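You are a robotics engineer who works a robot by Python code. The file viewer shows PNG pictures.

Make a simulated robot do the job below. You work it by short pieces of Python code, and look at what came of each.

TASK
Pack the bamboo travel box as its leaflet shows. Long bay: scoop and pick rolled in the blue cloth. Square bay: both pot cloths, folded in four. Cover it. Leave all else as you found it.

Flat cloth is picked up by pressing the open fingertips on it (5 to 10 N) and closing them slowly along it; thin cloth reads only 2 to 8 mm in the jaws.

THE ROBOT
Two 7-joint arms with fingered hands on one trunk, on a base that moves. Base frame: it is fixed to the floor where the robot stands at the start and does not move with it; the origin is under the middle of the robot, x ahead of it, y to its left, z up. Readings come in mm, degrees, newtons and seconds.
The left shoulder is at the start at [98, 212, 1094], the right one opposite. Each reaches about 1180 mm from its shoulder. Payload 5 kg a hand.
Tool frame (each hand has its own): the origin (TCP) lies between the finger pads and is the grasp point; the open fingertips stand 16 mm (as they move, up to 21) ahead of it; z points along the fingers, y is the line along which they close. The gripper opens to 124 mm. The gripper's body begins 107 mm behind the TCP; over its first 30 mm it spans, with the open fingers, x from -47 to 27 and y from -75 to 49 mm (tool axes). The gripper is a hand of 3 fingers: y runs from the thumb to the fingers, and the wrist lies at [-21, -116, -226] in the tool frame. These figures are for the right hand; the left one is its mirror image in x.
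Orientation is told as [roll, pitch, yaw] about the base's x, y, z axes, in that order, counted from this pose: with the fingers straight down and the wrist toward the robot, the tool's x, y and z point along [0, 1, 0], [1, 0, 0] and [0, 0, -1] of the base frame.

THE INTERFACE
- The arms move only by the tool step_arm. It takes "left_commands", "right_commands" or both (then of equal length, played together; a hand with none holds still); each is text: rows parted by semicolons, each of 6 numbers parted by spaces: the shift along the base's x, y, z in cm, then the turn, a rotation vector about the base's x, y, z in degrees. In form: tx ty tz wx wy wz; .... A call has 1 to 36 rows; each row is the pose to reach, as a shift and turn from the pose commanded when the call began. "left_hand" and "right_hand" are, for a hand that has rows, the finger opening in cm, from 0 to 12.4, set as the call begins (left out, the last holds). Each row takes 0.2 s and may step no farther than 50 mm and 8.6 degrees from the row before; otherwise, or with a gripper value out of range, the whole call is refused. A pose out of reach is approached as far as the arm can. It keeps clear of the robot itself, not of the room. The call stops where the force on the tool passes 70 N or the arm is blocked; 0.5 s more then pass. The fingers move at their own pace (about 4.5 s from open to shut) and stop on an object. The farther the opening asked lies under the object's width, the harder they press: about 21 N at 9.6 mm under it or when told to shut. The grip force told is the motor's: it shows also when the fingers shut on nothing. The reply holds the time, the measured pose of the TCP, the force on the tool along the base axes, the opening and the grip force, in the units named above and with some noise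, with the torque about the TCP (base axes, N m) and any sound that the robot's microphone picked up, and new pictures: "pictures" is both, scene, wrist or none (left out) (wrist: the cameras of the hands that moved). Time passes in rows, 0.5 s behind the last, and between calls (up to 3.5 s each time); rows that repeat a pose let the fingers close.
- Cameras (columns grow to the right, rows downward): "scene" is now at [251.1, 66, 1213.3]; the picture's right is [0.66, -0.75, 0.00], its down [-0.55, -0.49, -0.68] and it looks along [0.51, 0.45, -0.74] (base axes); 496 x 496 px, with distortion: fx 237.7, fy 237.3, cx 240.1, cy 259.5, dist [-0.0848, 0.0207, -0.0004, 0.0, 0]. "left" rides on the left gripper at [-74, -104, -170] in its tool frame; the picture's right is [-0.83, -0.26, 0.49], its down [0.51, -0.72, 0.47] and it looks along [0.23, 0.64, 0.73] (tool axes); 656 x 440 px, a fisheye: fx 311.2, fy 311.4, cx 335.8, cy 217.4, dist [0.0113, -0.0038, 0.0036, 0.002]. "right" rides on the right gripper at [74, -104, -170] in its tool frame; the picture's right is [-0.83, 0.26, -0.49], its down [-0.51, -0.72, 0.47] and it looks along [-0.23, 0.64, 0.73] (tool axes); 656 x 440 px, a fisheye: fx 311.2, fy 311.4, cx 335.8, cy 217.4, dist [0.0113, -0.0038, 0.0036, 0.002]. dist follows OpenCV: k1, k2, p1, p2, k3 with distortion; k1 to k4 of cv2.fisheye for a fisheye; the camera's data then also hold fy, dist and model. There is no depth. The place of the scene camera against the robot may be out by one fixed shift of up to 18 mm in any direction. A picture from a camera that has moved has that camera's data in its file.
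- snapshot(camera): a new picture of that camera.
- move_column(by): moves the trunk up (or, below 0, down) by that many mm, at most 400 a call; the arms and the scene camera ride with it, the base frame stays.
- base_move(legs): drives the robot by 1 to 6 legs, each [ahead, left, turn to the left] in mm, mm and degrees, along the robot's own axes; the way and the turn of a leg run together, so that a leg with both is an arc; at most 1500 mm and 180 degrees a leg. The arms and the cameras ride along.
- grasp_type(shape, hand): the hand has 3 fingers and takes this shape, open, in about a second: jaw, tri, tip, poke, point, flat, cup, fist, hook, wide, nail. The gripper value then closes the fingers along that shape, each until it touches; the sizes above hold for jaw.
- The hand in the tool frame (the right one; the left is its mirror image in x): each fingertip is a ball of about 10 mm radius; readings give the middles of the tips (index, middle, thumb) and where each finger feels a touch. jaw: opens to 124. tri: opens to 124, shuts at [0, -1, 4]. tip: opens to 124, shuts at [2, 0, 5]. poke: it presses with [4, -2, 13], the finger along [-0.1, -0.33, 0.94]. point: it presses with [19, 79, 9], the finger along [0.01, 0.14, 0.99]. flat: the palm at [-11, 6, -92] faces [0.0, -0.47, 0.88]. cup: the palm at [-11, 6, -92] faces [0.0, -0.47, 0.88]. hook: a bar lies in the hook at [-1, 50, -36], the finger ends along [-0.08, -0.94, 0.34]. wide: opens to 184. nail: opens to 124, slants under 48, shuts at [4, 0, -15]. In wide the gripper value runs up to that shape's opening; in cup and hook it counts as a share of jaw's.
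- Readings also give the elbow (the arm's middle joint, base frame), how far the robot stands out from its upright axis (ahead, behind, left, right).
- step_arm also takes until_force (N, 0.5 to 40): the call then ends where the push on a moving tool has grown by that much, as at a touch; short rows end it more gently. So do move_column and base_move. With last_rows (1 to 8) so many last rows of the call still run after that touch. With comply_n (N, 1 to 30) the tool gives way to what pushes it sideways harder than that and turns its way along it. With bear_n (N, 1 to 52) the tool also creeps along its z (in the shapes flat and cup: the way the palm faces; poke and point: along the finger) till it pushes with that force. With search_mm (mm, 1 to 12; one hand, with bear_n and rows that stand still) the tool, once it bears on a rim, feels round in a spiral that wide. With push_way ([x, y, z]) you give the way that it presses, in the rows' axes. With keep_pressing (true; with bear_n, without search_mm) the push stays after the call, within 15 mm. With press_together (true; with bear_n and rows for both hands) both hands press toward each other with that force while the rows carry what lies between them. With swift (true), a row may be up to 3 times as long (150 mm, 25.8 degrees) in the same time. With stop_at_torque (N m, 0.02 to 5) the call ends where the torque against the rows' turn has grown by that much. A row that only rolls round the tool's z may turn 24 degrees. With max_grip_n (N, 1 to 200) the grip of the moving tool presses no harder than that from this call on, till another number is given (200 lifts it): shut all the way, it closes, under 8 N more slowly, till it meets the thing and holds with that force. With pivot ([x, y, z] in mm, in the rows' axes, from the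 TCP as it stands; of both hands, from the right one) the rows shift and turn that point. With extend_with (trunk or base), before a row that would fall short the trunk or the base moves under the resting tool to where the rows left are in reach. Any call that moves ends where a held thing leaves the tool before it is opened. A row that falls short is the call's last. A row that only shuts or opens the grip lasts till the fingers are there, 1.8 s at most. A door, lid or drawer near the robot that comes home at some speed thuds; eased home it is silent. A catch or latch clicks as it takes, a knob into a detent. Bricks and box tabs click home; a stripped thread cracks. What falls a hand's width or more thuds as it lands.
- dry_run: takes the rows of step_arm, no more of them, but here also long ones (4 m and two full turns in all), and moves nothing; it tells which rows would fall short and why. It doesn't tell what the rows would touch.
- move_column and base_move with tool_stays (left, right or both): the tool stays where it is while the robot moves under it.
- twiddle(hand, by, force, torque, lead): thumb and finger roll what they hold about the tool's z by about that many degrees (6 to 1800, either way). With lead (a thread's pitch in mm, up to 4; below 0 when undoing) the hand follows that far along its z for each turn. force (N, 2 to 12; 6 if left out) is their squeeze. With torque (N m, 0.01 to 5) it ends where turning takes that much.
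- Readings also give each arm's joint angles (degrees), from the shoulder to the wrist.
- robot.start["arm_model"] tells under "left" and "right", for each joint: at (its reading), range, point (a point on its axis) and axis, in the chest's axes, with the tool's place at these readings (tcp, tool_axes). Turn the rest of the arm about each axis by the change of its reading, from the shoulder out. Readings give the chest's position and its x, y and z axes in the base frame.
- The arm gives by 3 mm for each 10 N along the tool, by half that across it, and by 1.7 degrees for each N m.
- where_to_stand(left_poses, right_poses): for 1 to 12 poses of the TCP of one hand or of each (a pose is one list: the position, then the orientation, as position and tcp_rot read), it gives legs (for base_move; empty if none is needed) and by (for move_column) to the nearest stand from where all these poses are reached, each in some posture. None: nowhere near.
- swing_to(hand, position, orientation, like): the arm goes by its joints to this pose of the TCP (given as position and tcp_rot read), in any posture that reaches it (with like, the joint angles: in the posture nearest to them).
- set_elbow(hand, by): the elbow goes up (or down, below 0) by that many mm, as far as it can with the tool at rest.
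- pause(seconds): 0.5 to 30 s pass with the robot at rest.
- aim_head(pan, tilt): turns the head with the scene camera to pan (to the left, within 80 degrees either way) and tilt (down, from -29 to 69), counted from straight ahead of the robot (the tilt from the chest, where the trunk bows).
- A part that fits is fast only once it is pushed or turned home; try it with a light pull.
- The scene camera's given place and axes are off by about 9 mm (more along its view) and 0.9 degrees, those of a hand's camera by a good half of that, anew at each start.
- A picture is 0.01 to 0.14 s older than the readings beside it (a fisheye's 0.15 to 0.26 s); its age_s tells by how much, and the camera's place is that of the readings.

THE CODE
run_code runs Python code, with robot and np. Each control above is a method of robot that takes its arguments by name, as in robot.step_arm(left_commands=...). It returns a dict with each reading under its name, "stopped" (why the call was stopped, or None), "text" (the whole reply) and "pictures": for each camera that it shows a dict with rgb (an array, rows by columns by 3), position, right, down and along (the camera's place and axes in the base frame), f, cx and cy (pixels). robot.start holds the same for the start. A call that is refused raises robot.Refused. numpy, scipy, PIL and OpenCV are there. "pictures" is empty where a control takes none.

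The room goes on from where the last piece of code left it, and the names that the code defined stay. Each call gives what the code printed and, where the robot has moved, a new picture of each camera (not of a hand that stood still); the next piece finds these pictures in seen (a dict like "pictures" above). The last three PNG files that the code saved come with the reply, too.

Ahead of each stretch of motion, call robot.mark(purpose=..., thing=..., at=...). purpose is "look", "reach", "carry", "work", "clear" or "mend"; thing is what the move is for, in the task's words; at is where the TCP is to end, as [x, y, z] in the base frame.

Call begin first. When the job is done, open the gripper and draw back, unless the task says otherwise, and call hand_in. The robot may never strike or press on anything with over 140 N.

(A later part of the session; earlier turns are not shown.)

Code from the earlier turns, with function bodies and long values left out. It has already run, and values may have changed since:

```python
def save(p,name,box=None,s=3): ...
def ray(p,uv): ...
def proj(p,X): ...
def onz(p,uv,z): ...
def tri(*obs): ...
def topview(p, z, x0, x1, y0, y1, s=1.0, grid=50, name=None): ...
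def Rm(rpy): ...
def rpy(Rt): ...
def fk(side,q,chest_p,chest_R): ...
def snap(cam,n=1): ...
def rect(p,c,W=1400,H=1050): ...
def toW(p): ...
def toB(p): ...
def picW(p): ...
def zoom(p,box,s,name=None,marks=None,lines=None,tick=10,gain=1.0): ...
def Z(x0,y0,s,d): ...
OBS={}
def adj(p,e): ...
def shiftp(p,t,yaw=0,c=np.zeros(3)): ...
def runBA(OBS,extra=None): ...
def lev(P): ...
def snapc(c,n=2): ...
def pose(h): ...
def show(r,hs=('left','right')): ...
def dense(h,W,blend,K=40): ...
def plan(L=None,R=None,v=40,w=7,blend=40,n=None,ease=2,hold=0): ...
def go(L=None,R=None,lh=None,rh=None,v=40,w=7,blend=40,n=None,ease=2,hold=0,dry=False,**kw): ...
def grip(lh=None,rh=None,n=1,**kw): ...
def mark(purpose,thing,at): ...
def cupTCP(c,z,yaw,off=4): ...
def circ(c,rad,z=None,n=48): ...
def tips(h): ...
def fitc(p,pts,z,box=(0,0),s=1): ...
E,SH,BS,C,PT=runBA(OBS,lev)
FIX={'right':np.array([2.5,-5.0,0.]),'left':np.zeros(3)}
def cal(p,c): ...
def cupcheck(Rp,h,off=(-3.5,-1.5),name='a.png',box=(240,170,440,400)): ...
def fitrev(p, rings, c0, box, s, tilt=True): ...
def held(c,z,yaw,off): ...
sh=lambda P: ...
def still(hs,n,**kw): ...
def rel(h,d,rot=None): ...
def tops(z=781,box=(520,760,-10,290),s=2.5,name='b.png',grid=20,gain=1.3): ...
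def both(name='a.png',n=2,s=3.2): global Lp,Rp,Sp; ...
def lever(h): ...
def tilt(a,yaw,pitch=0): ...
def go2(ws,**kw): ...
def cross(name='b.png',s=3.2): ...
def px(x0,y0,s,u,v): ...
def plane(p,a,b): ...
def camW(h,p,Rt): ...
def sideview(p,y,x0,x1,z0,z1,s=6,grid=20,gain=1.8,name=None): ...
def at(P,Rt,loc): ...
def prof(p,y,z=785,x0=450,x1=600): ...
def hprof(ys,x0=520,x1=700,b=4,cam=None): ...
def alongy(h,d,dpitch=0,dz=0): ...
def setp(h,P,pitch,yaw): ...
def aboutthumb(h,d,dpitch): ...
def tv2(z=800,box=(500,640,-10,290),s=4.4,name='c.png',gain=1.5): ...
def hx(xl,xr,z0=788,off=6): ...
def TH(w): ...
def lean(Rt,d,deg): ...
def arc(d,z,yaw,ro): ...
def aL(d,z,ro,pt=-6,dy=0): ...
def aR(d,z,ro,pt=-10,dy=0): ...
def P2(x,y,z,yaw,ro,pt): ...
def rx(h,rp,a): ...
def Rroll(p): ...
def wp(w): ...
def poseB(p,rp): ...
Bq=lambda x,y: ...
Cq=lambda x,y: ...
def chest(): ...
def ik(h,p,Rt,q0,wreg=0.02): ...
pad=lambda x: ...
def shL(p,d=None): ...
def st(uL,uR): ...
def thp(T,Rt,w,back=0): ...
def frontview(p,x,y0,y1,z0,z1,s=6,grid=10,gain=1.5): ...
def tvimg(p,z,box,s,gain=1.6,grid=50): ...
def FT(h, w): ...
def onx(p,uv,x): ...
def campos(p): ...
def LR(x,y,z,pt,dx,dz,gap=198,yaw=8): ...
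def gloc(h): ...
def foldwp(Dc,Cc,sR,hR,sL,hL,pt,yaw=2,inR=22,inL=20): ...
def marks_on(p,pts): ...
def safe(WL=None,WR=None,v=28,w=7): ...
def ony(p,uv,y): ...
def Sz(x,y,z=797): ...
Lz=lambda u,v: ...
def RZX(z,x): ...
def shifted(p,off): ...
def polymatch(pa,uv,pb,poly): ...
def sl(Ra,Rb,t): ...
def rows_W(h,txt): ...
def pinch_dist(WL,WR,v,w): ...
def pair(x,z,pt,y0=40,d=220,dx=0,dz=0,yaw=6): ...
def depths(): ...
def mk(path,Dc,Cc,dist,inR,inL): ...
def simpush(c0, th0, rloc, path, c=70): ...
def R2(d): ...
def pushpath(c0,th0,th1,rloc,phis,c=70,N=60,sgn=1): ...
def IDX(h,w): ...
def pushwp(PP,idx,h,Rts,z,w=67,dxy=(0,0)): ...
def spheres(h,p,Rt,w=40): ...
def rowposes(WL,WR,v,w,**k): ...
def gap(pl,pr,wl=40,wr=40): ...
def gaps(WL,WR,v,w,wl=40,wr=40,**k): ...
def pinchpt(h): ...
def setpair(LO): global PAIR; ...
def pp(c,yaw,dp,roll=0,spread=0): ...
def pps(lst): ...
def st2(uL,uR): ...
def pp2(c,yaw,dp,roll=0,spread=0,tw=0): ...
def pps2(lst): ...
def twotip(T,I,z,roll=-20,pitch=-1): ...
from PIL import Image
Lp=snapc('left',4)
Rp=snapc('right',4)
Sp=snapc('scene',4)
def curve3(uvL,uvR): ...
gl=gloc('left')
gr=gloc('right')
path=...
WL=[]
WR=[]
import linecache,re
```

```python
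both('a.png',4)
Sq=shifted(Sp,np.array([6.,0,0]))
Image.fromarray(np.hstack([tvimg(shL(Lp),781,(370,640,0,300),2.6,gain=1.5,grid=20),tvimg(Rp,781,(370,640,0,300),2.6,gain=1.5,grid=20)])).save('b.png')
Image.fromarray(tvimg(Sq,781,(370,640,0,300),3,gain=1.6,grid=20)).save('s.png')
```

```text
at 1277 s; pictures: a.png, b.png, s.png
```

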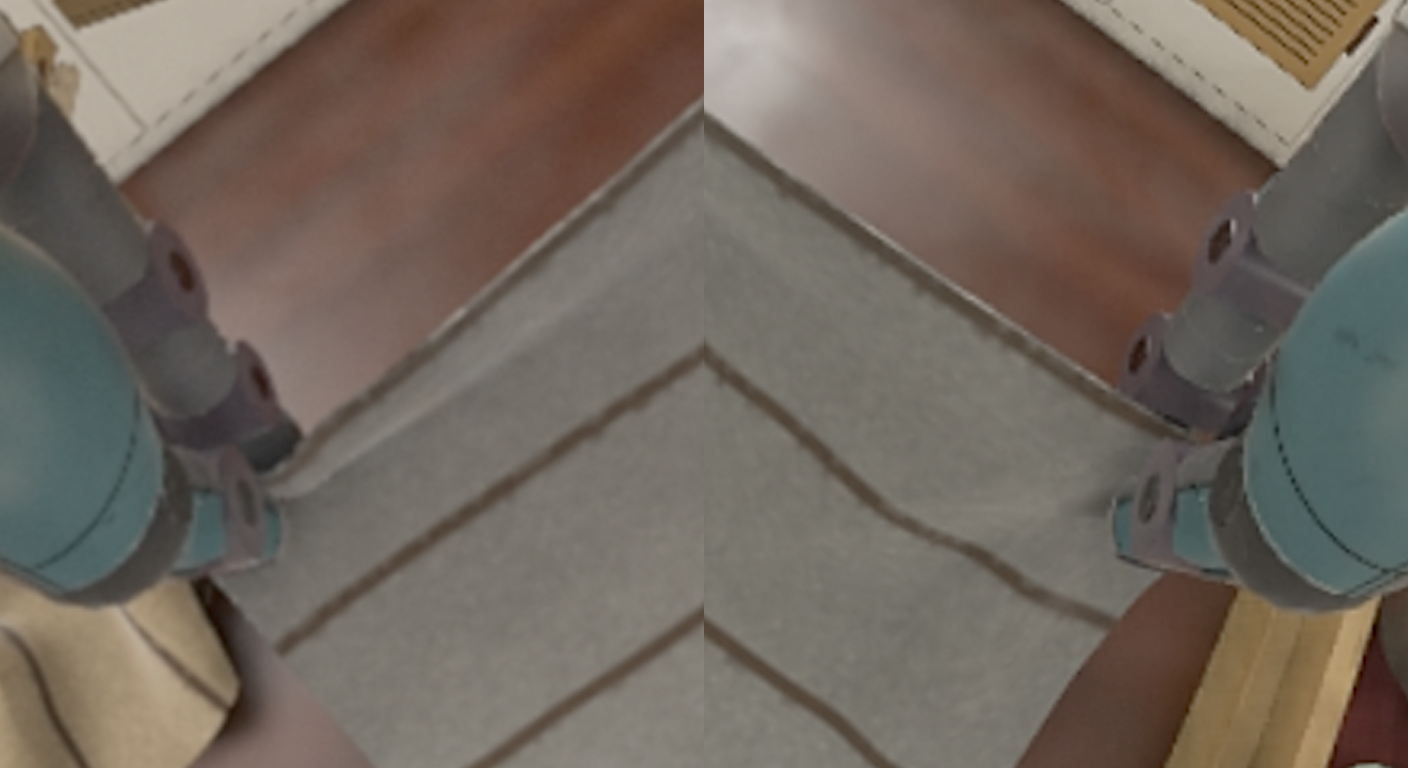

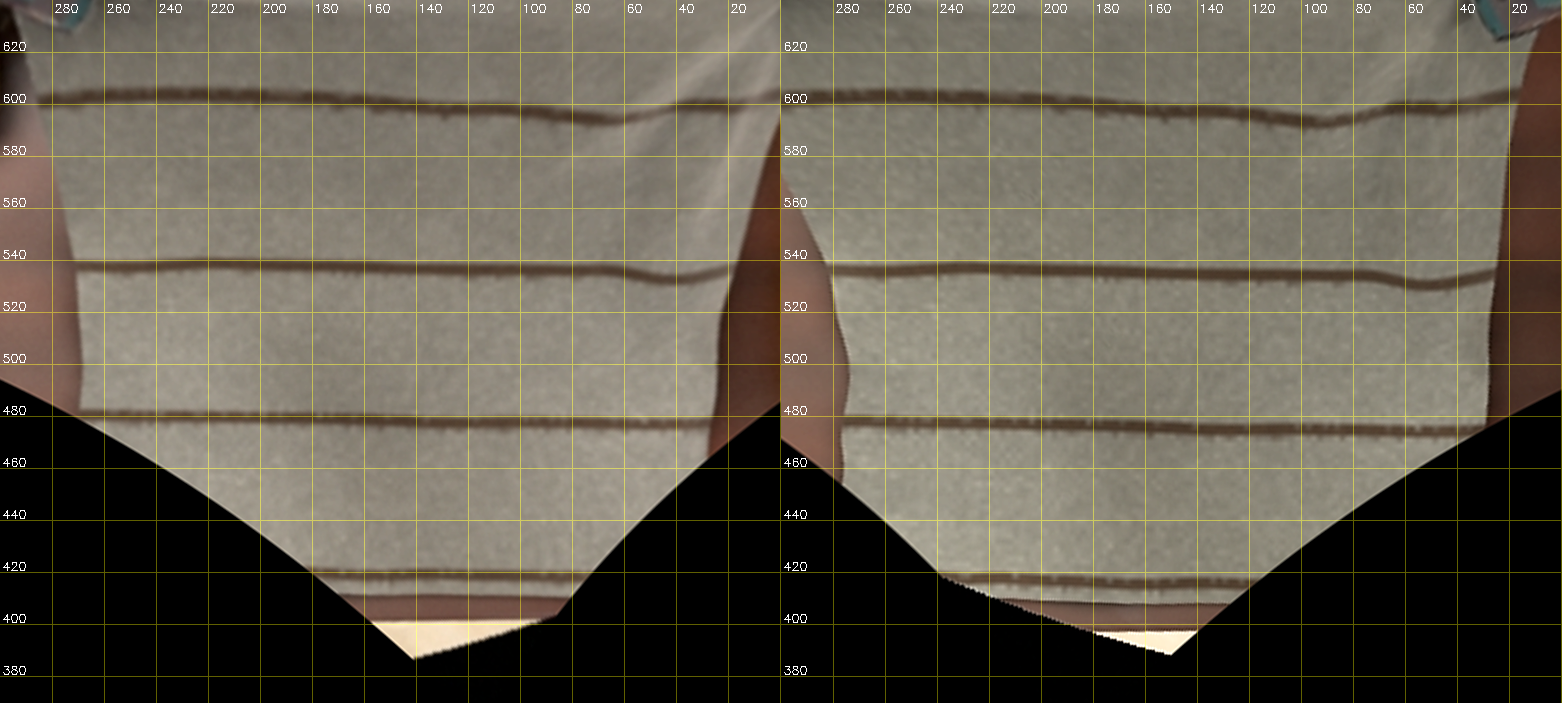

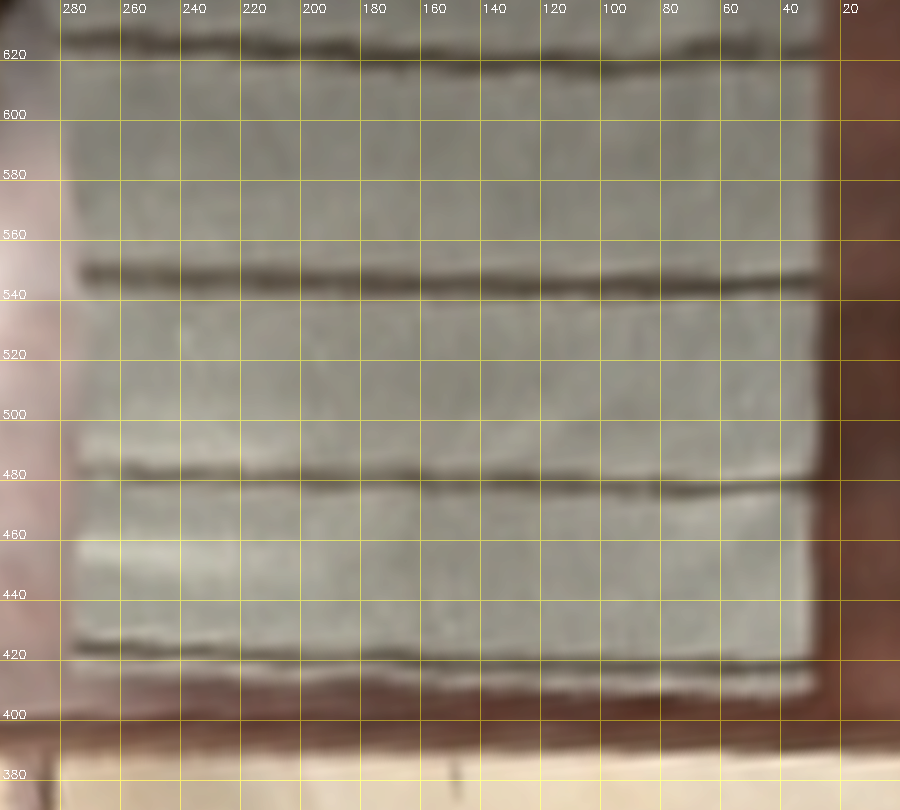

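```python
Image.fromarray(np.hstack([zoom(Lp,(480,70,640,230),5,gain=1.6,tick=10),zoom(Rp,(40,80,200,240),5,gain=1.6,tick=10)])).save('b.png')
Q={'R2':st((568,152),(318.5,325.5))[0],'L2':st((347,333),(88,148))[0]}; print(st((568,152),(318.5,325.5)),st((347,333),(88,148)))
depths()
```

```text
(array([580.8,  33.4, 835. ]), array([1., 1.])) (array([569.4, 258.8, 851.6]), array([0.9, 0.9]))
width 226.29776843795875 pinch dist 199.72238254945364
[598.9  47.5 873.7] lateral 16.0 along 42.1
[598.6 247.2 873.9] lateral -11.4 along 36.8
at 1277 s; pictures: b.png
```

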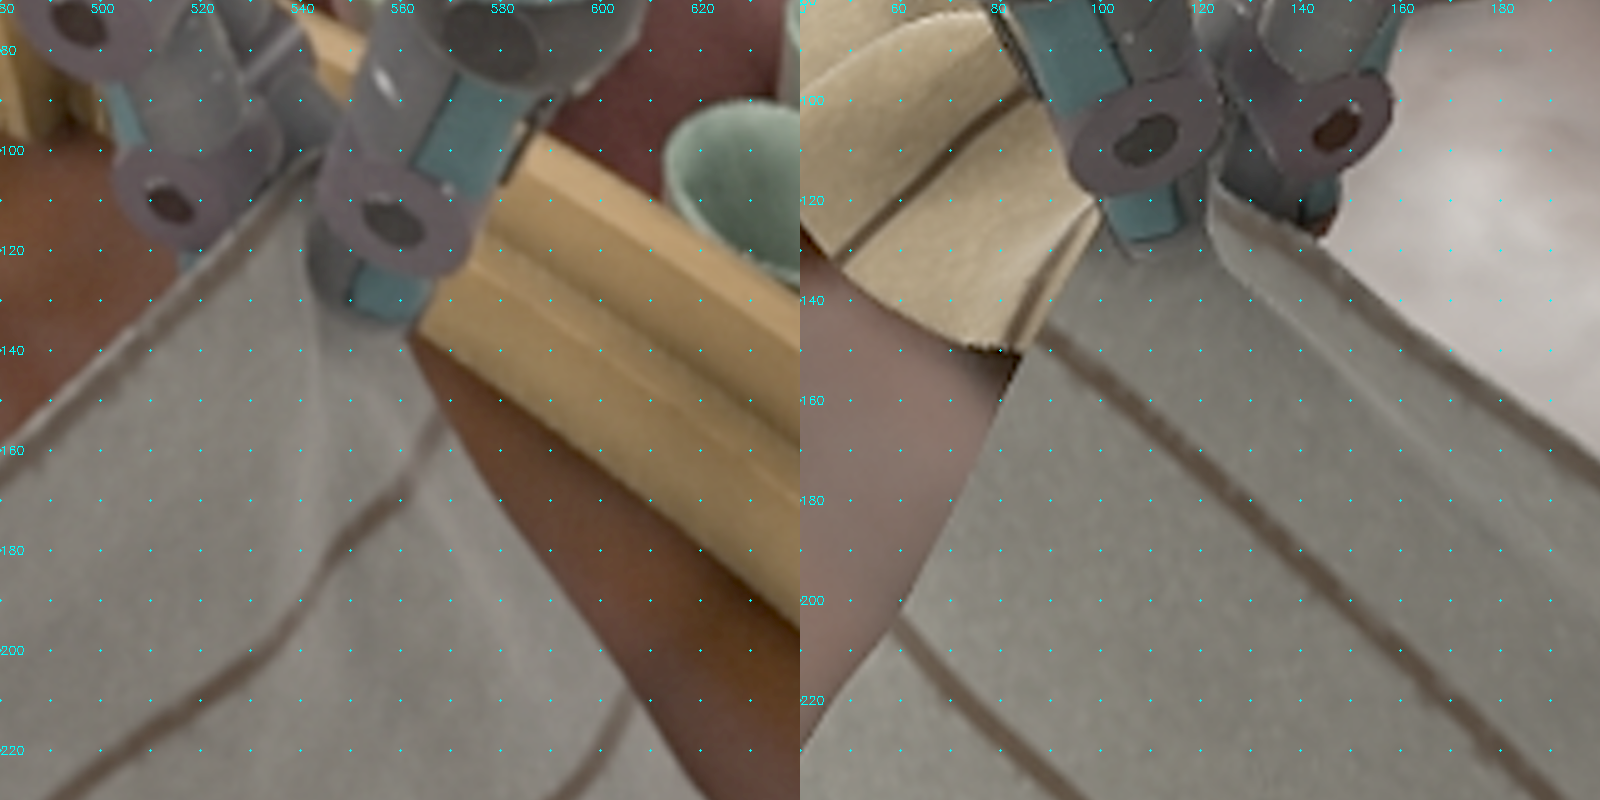

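```python
gl=gloc('left'); gr=gloc('right')
Dc=(409,29); Cc=(413,272)
path=[(150,98,151,98,-6,8),(114,95,115,95,-14,8),(79,78,80,78,-25,8),(51,54,53,54,-36,8),(36,41,38,41,-43,8)]
WL,WR=mk(path,Dc,Cc,200,24,19)
print(min(g[0] for g in gaps(WL,WR,14,5,2,2)))
if safe(WL,WR,14,5):
    mark('work','grey pot cloth',WR[-1][0])
    go(WL,WR,v=14,w=5,blend=15)
both('a.png',3)
Sq=shifted(Sp,np.array([6.,0,0]))
Image.fromarray(np.hstack([zoom(Lp,(260,60,656,440),2.2,gain=1.6,tick=20),zoom(Rp,(0,60,396,440),2.2,gain=1.6,tick=20)])).save('b.png')
Image.fromarray(tvimg(Sq,781,(370,640,0,300),3,gain=1.6,grid=20)).save('s.png')
```

```text
31
L p [456.2 251.1 832.7] rpy [ -0.3 -42.6  -7.9] F [ 1.2 -0.1  0.8] T [ -4.  22. -23.] w 0.0 g 15.6 elb [ -64.  625. 1028.]
R p [443.3  54.5 825.8] rpy [ -0.1 -42.8   7.8] F [ 1.3  0.  -0.8] T [ 5. -0. 26.] w 0.0 g 16.2 elb [ 199. -397. 1105.]
t 1281.2 stopped: None ["left joints allow a turn about the tool's z of: [110.0, -120.0]", "right joints allow a turn about the tool's z of: [180.0, -120.0]"]
at 1281 s; pictures: scene, right, left, a.png, b.png, s.png
```

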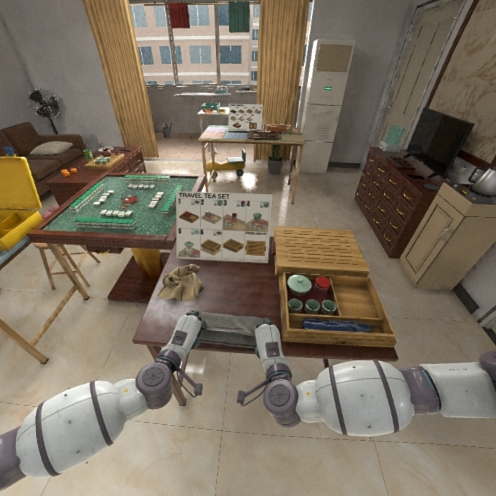

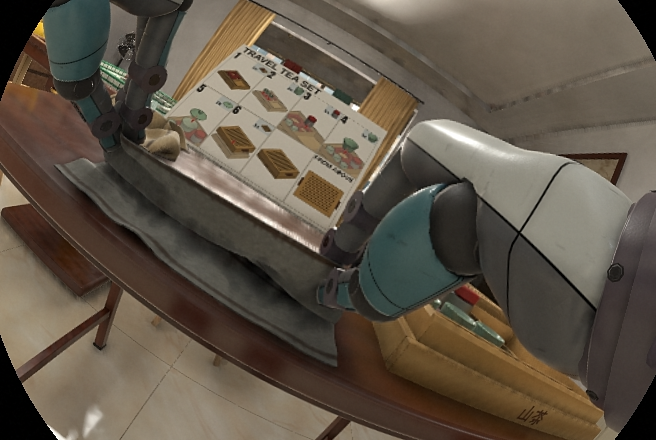

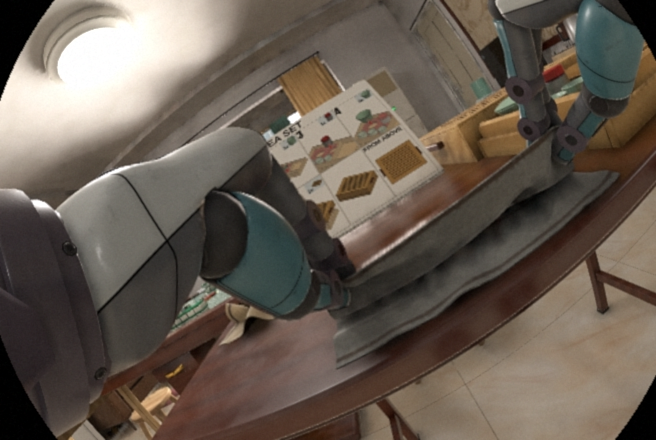

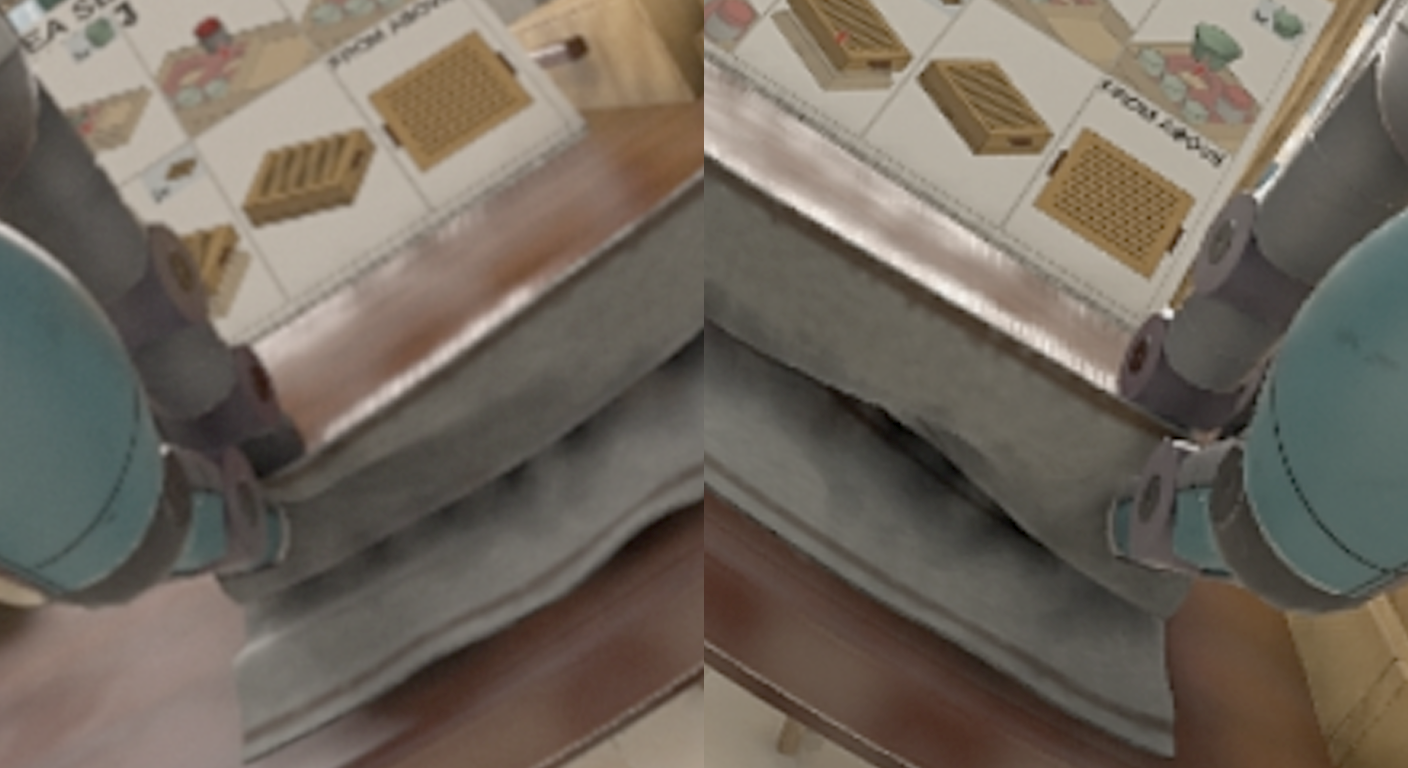

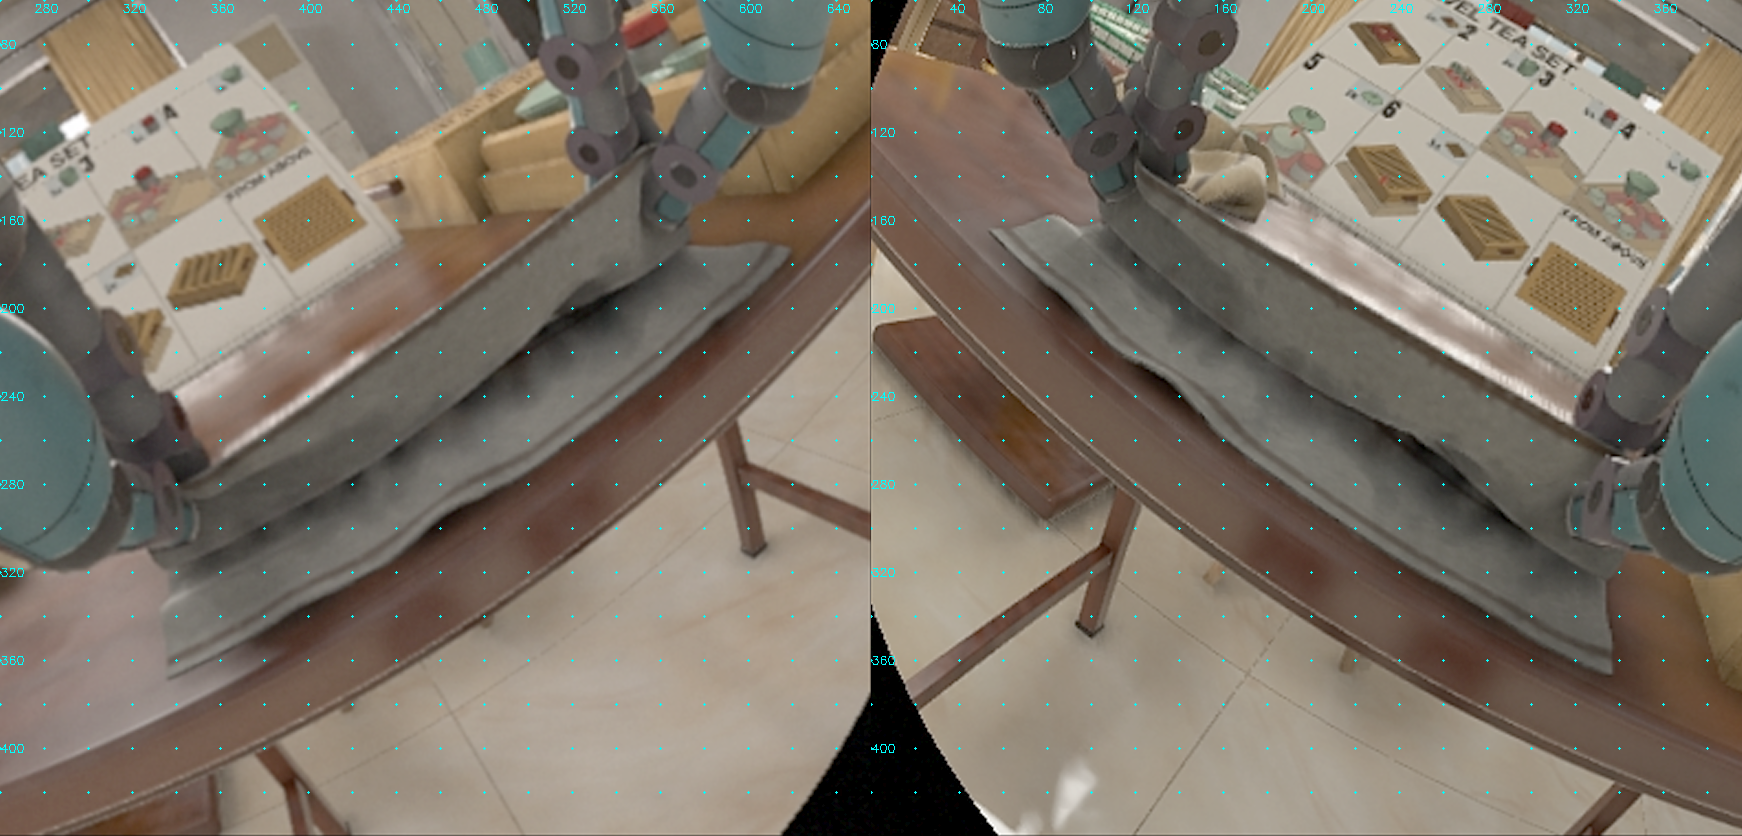

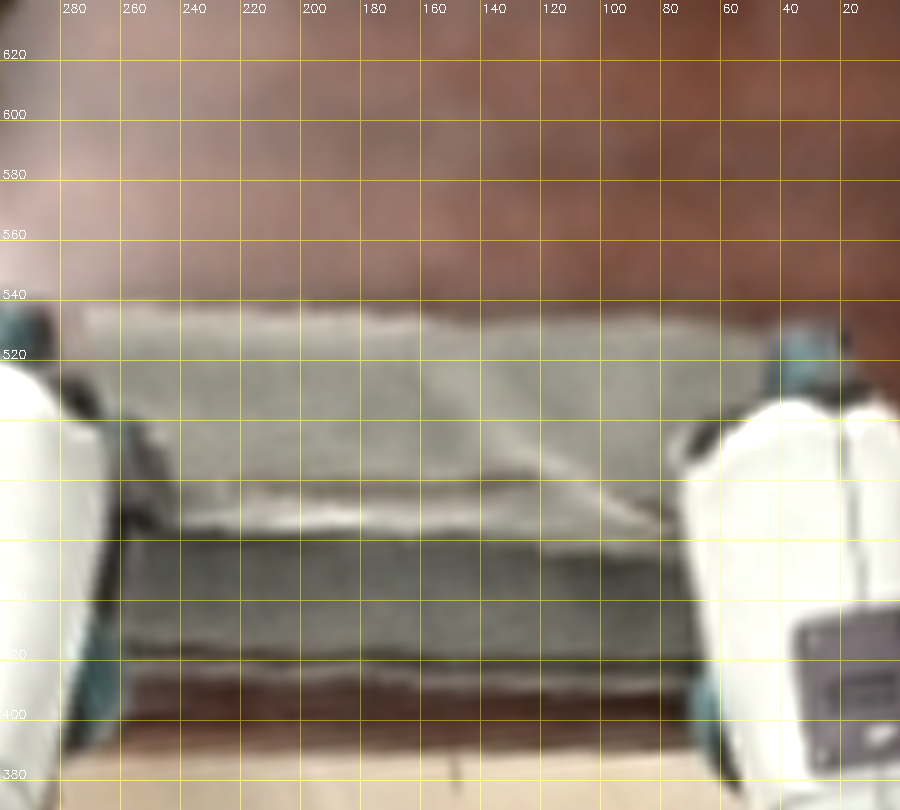

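```python
print(st((618,172),(335,366)),st((336,368),(53,164)))
path=[(29,33,31,33,-48,8),(24,27,26,27,-52,8)]
WL,WR=mk(path,Dc,Cc,200,24,19)
if safe(WL,WR,8,4):
    mark('work','grey pot cloth',WR[-1][0])
    go(WL,WR,v=8,w=4,blend=5,ease=1)
print(tips('left')[2],tips('right')[2])
both('a.png',2)
```

```text
(array([413. ,  29.2, 780.5]), array([2., 2.])) (array([402.1, 267. , 788.4]), array([0.7, 0.7]))
L p [442.6 251.  818.2] rpy [  0.3 -52.3  -8.2] F [ 1.2 -0.2  1. ] T [  3.  25. -19.] w 0.0 g 16.4 elb [ -97.  605. 1007.]
R p [430.5  54.8 811.9] rpy [ -0.  -52.2   8.1] F [ 1.4 -0.4 -1.3] T [  7. -11.  30.] w 0.0 g 16.2 elb [ 187. -384. 1081.]
t 1282.5 stopped: None ["left joints allow a turn about the tool's z of: [120.0, -120.0]", "right joints allow a turn about the tool's z of: [150.0, -300.0]"]
[440.5 253.7 806.2] [426.6  53.1 800.2]
at 1283 s; pictures: scene, right, left, a.png
```

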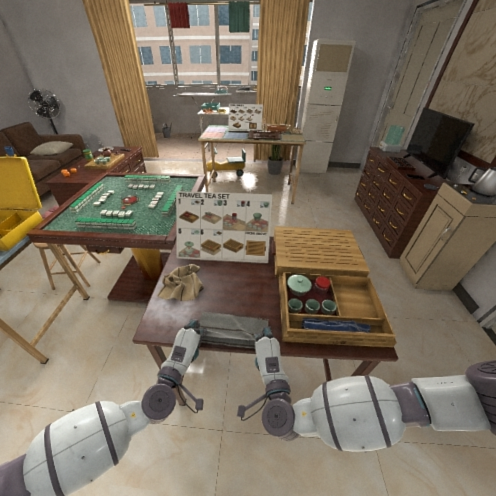

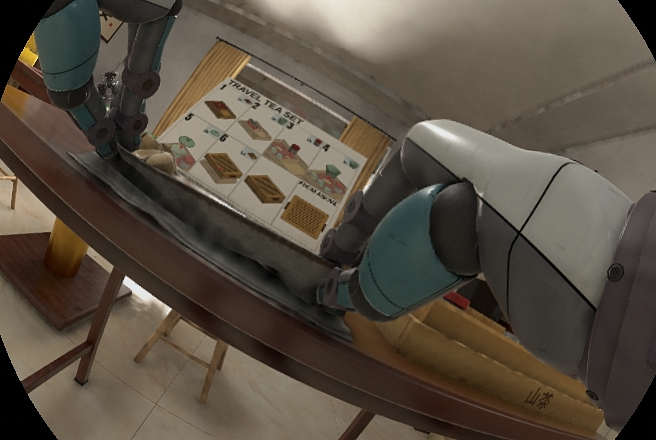

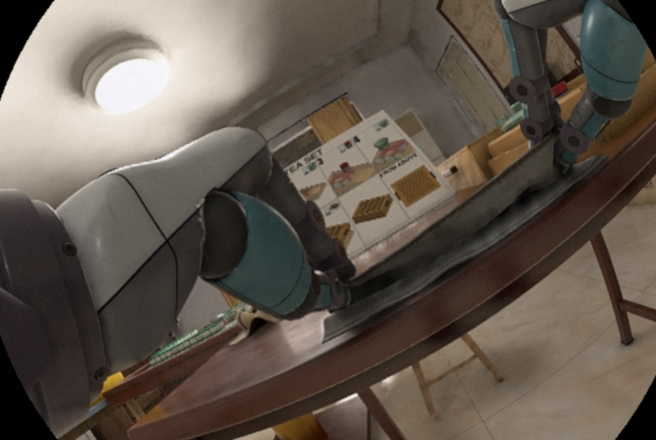

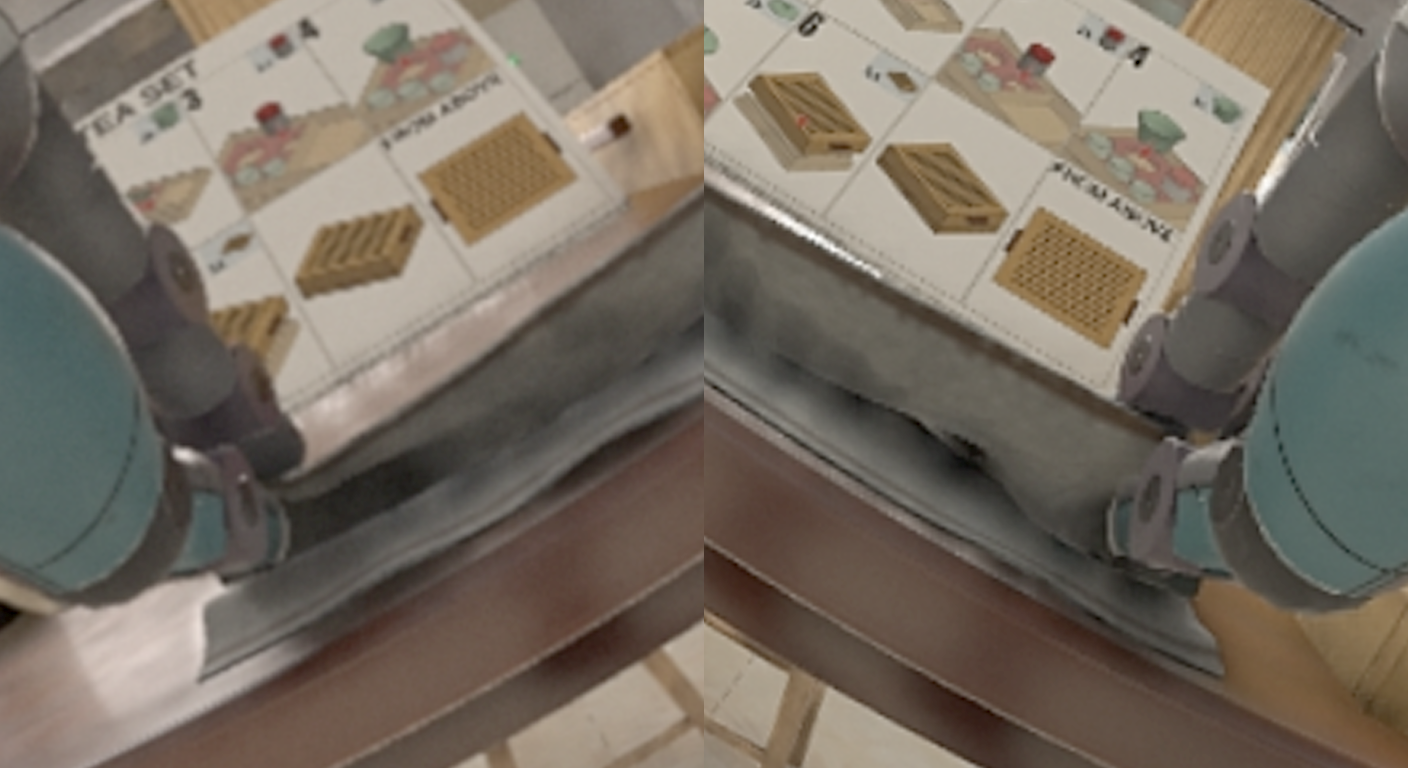

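```python
pl,Rl=pose('left'); pr,Rr=pose('right')
mark('clear','grey pot cloth',pr+[-75,0,60])
go([(pl+[1,0,5],Rl)],[(pr+[1,0,5],Rr)],lh=18,rh=18,n=3,hold=1)
WL=[(pl+[-40,0,4],Rl),[370,255,880,0,-25,-10]]; WR=[(pr+[-40,0,4],Rr),[364,50,875,0,-25,10]]
if safe(WL,WR,12,6): go(WL,WR,v=[9,24],w=6,blend=8)
both('a.png',3)
Sq=shifted(Sp,np.array([6.,0,0]))
Image.fromarray(np.hstack([tvimg(shL(Lp),784,(370,580,0,300),2.8,gain=1.5,grid=20),tvimg(Rp,784,(370,580,0,300),2.8,gain=1.5,grid=20)])).save('b.png')
Image.fromarray(tvimg(Sq,784,(370,640,0,300),3,gain=1.6,grid=20)).save('s.png')
```

```text
L p [443.8 251.3 823.2] rpy [  0.4 -52.2  -8.2] F [1.2 0.6 1. ] T [  1.  21. -21.] w 19.3 g 0.0 elb [ -97.  605. 1008.]
R p [431.7  54.1 816.4] rpy [ -0.  -52.1   8.1] F [ 1.5 -1.  -1.2] T [  6. -12.  30.] w 18.4 g 0.1 elb [ 188. -387. 1084.]
t 1283.5 stopped: None ["left joints allow a turn about the tool's z of: [120.0, -120.0]", "right joints allow a turn about the tool's z of: [150.0, -300.0]"]
L p [369.4 255.8 880.2] rpy [  0.2 -25.   -9.9] F [1.1 0.3 0.7] T [  0.  20. -12.] w 19.5 g 0.0 elb [ -58.  681. 1095.]
R p [363.9  50.8 875.6] rpy [  0.  -25.1  10.1] F [ 1.  -0.3 -0.6] T [ 3.  5. 11.] w 18.8 g 0.1 elb [ 197. -432. 1145.]
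t 1286.6 stopped: None ["left joints allow a turn about the tool's z of: [290.0, -110.0]", "right joints allow a turn about the tool's z of: [100.0, -100.0]"]
at 1287 s; pictures: scene, right, left, a.png, b.png, s.png
```

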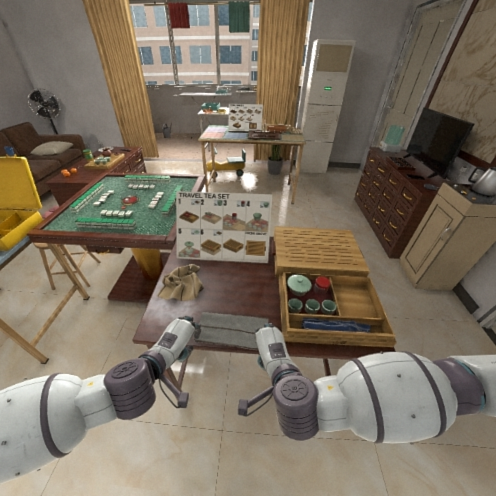

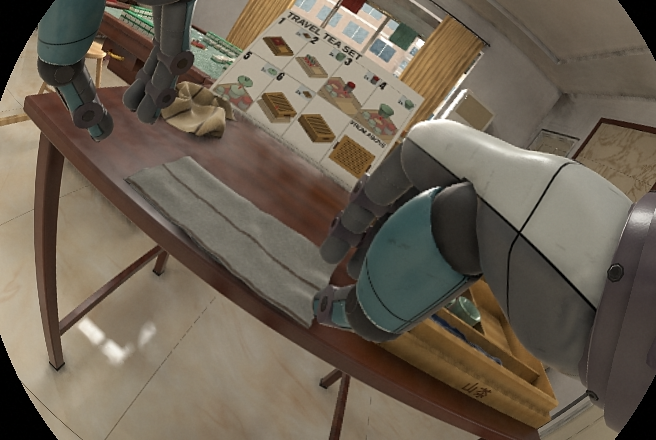

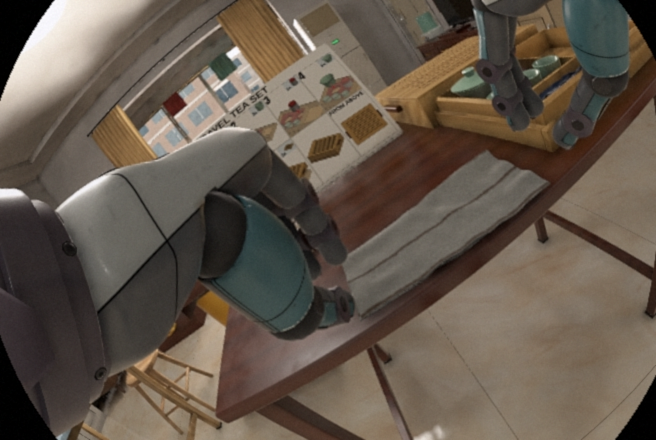

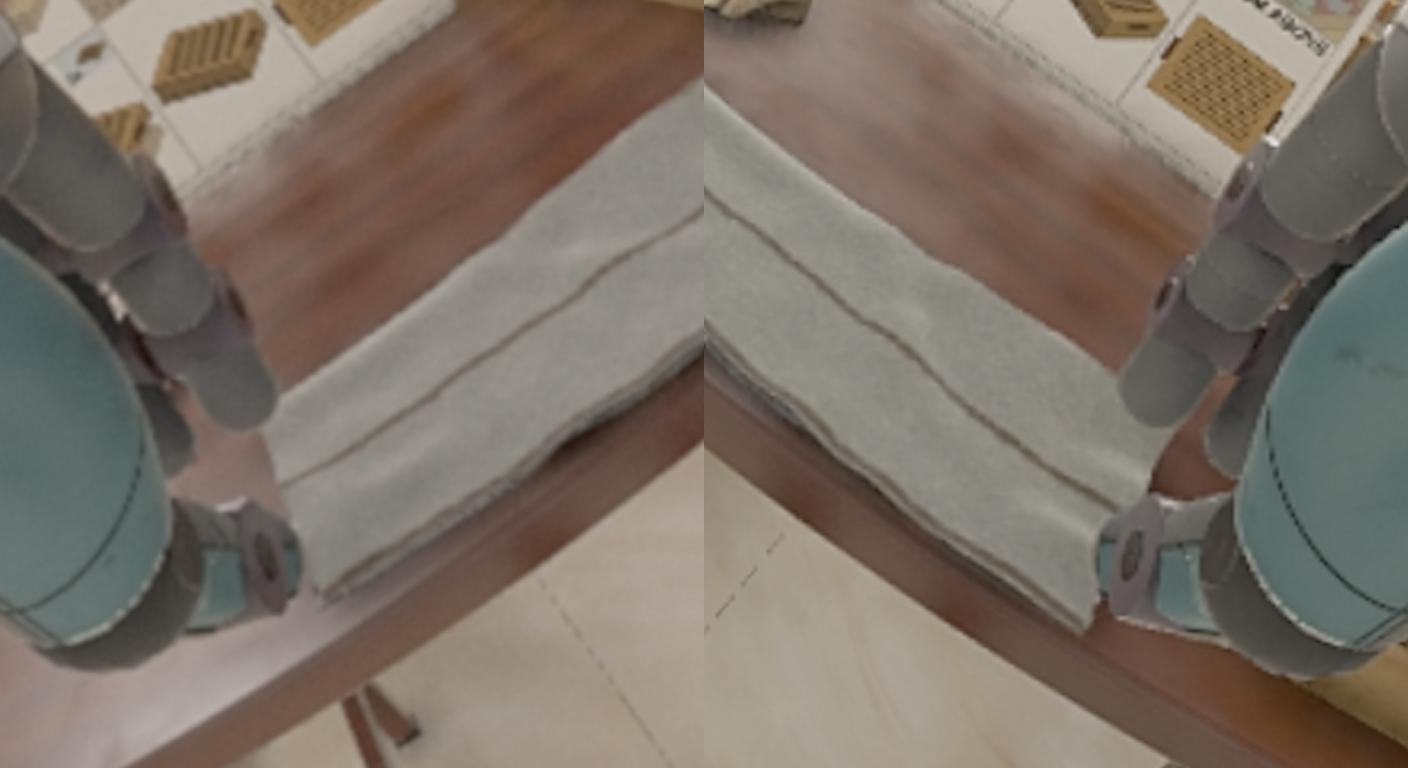

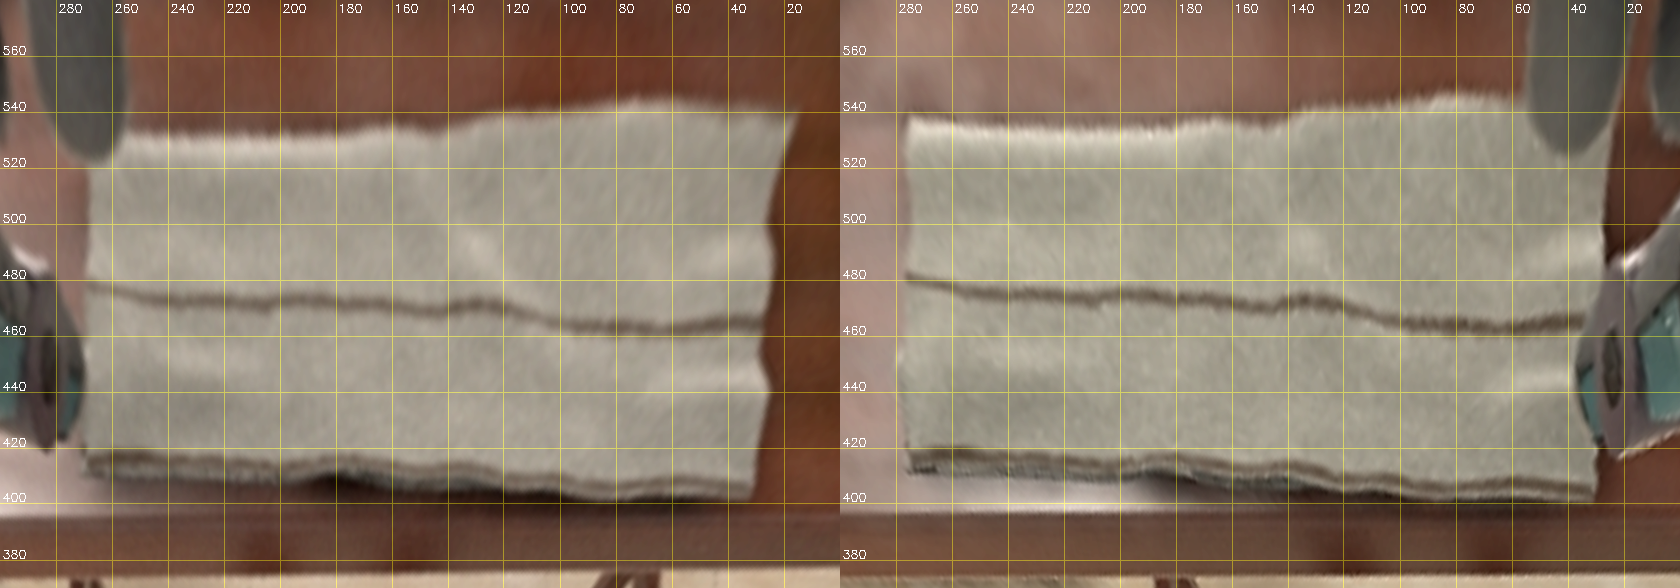

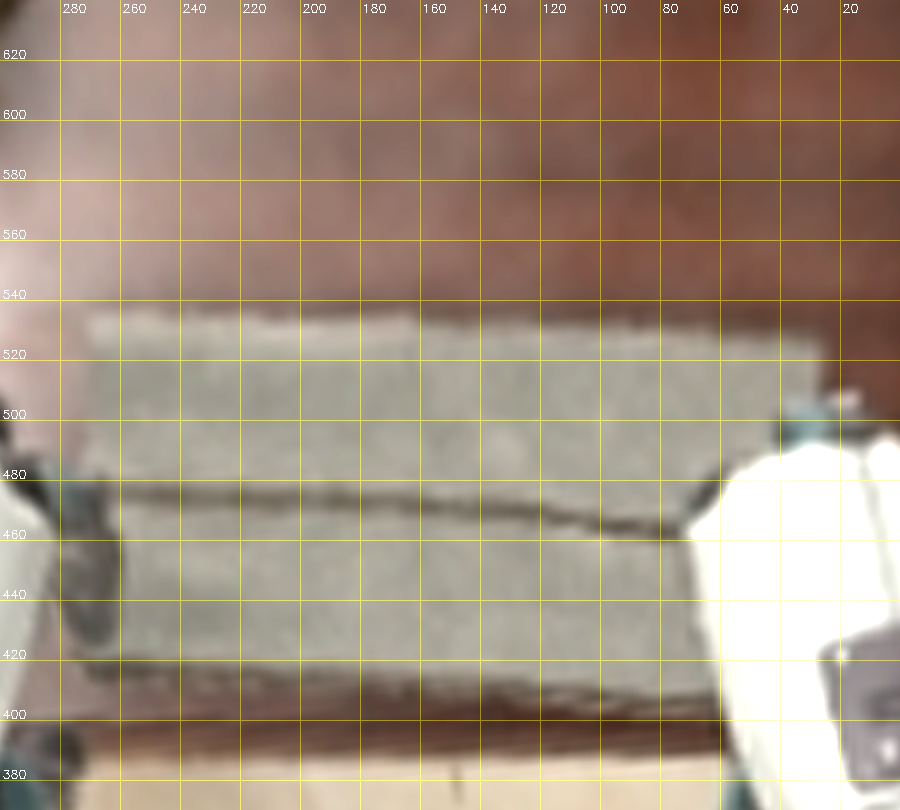

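```python
WR=[[410,100,875,0,-10,50],[467,150,850,0,0,88],[467,150,808,0,0.6,88]]
WL=[[350,300,880,0,-30,-14],[335,335,880,0,-35,-16],[330,345,880,0,-36,-16]]
print(min(g[0] for g in gaps(WL,WR,26,7,30,124)))
if safe(WL,WR,26,7):
    mark('reach','grey pot cloth',(467,150,796))
    go(WL,WR,v=[26,26,14],w=7,rh=124,lh=36,blend=20)
    go(None,[[467,150,790,0,0.6,88]],v=3,until_force=3)
    print(tips('right'))
both('a.png',2)
Image.fromarray(zoom(Sp,(170,270,310,370),6.5,gain=1.7,tick=0)).save('s.png')
```

```text
72
L p [330.4 344.2 880.2] rpy [ -0.6 -36.  -15.8] F [1.3 0.5 0.9] T [  2.  24. -21.] w 37.0 g 0.1 elb [-125.  738. 1196.]
R p [467.2 149.  808.4] rpy [-0.1  0.7 88.1] F [0.4 0.4 0.1] T [-9.  8.  6.] w 116.8 g 0.0 elb [ 374. -204. 1392.]
t 1290.5 stopped: None ["left joints allow a turn about the tool's z of: [40.0, -140.0]", "right joints allow a turn about the tool's z of: [180.0, -350.0]"]
R p [467.3 150.4 795.4] rpy [-0.1  0.6 88.1] F [0.5 0.2 0.8] T [-3.  5.  6.] w 116.8 g 0.0 elb [ 375. -203. 1379.]
t 1292.7 stopped: stopped in row 8 (right hand): the force on the tool changed by as much as was asked; the commanded pose now lies on the row's line, as far along as the tool got ["right joints allow a turn about the tool's z of: [180.0, -350.0]", "stopped in row 8 (right hand): the force on the tool changed by as much as was asked; the commanded pose now lies on the row's line, as far along as the tool got"]
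[[460.9 220.8 790.7]
 [485.8 221.9 790.2]
 [464.5  78.4 794.5]]
at 1294 s; pictures: scene, right, left, a.png, s.png
```

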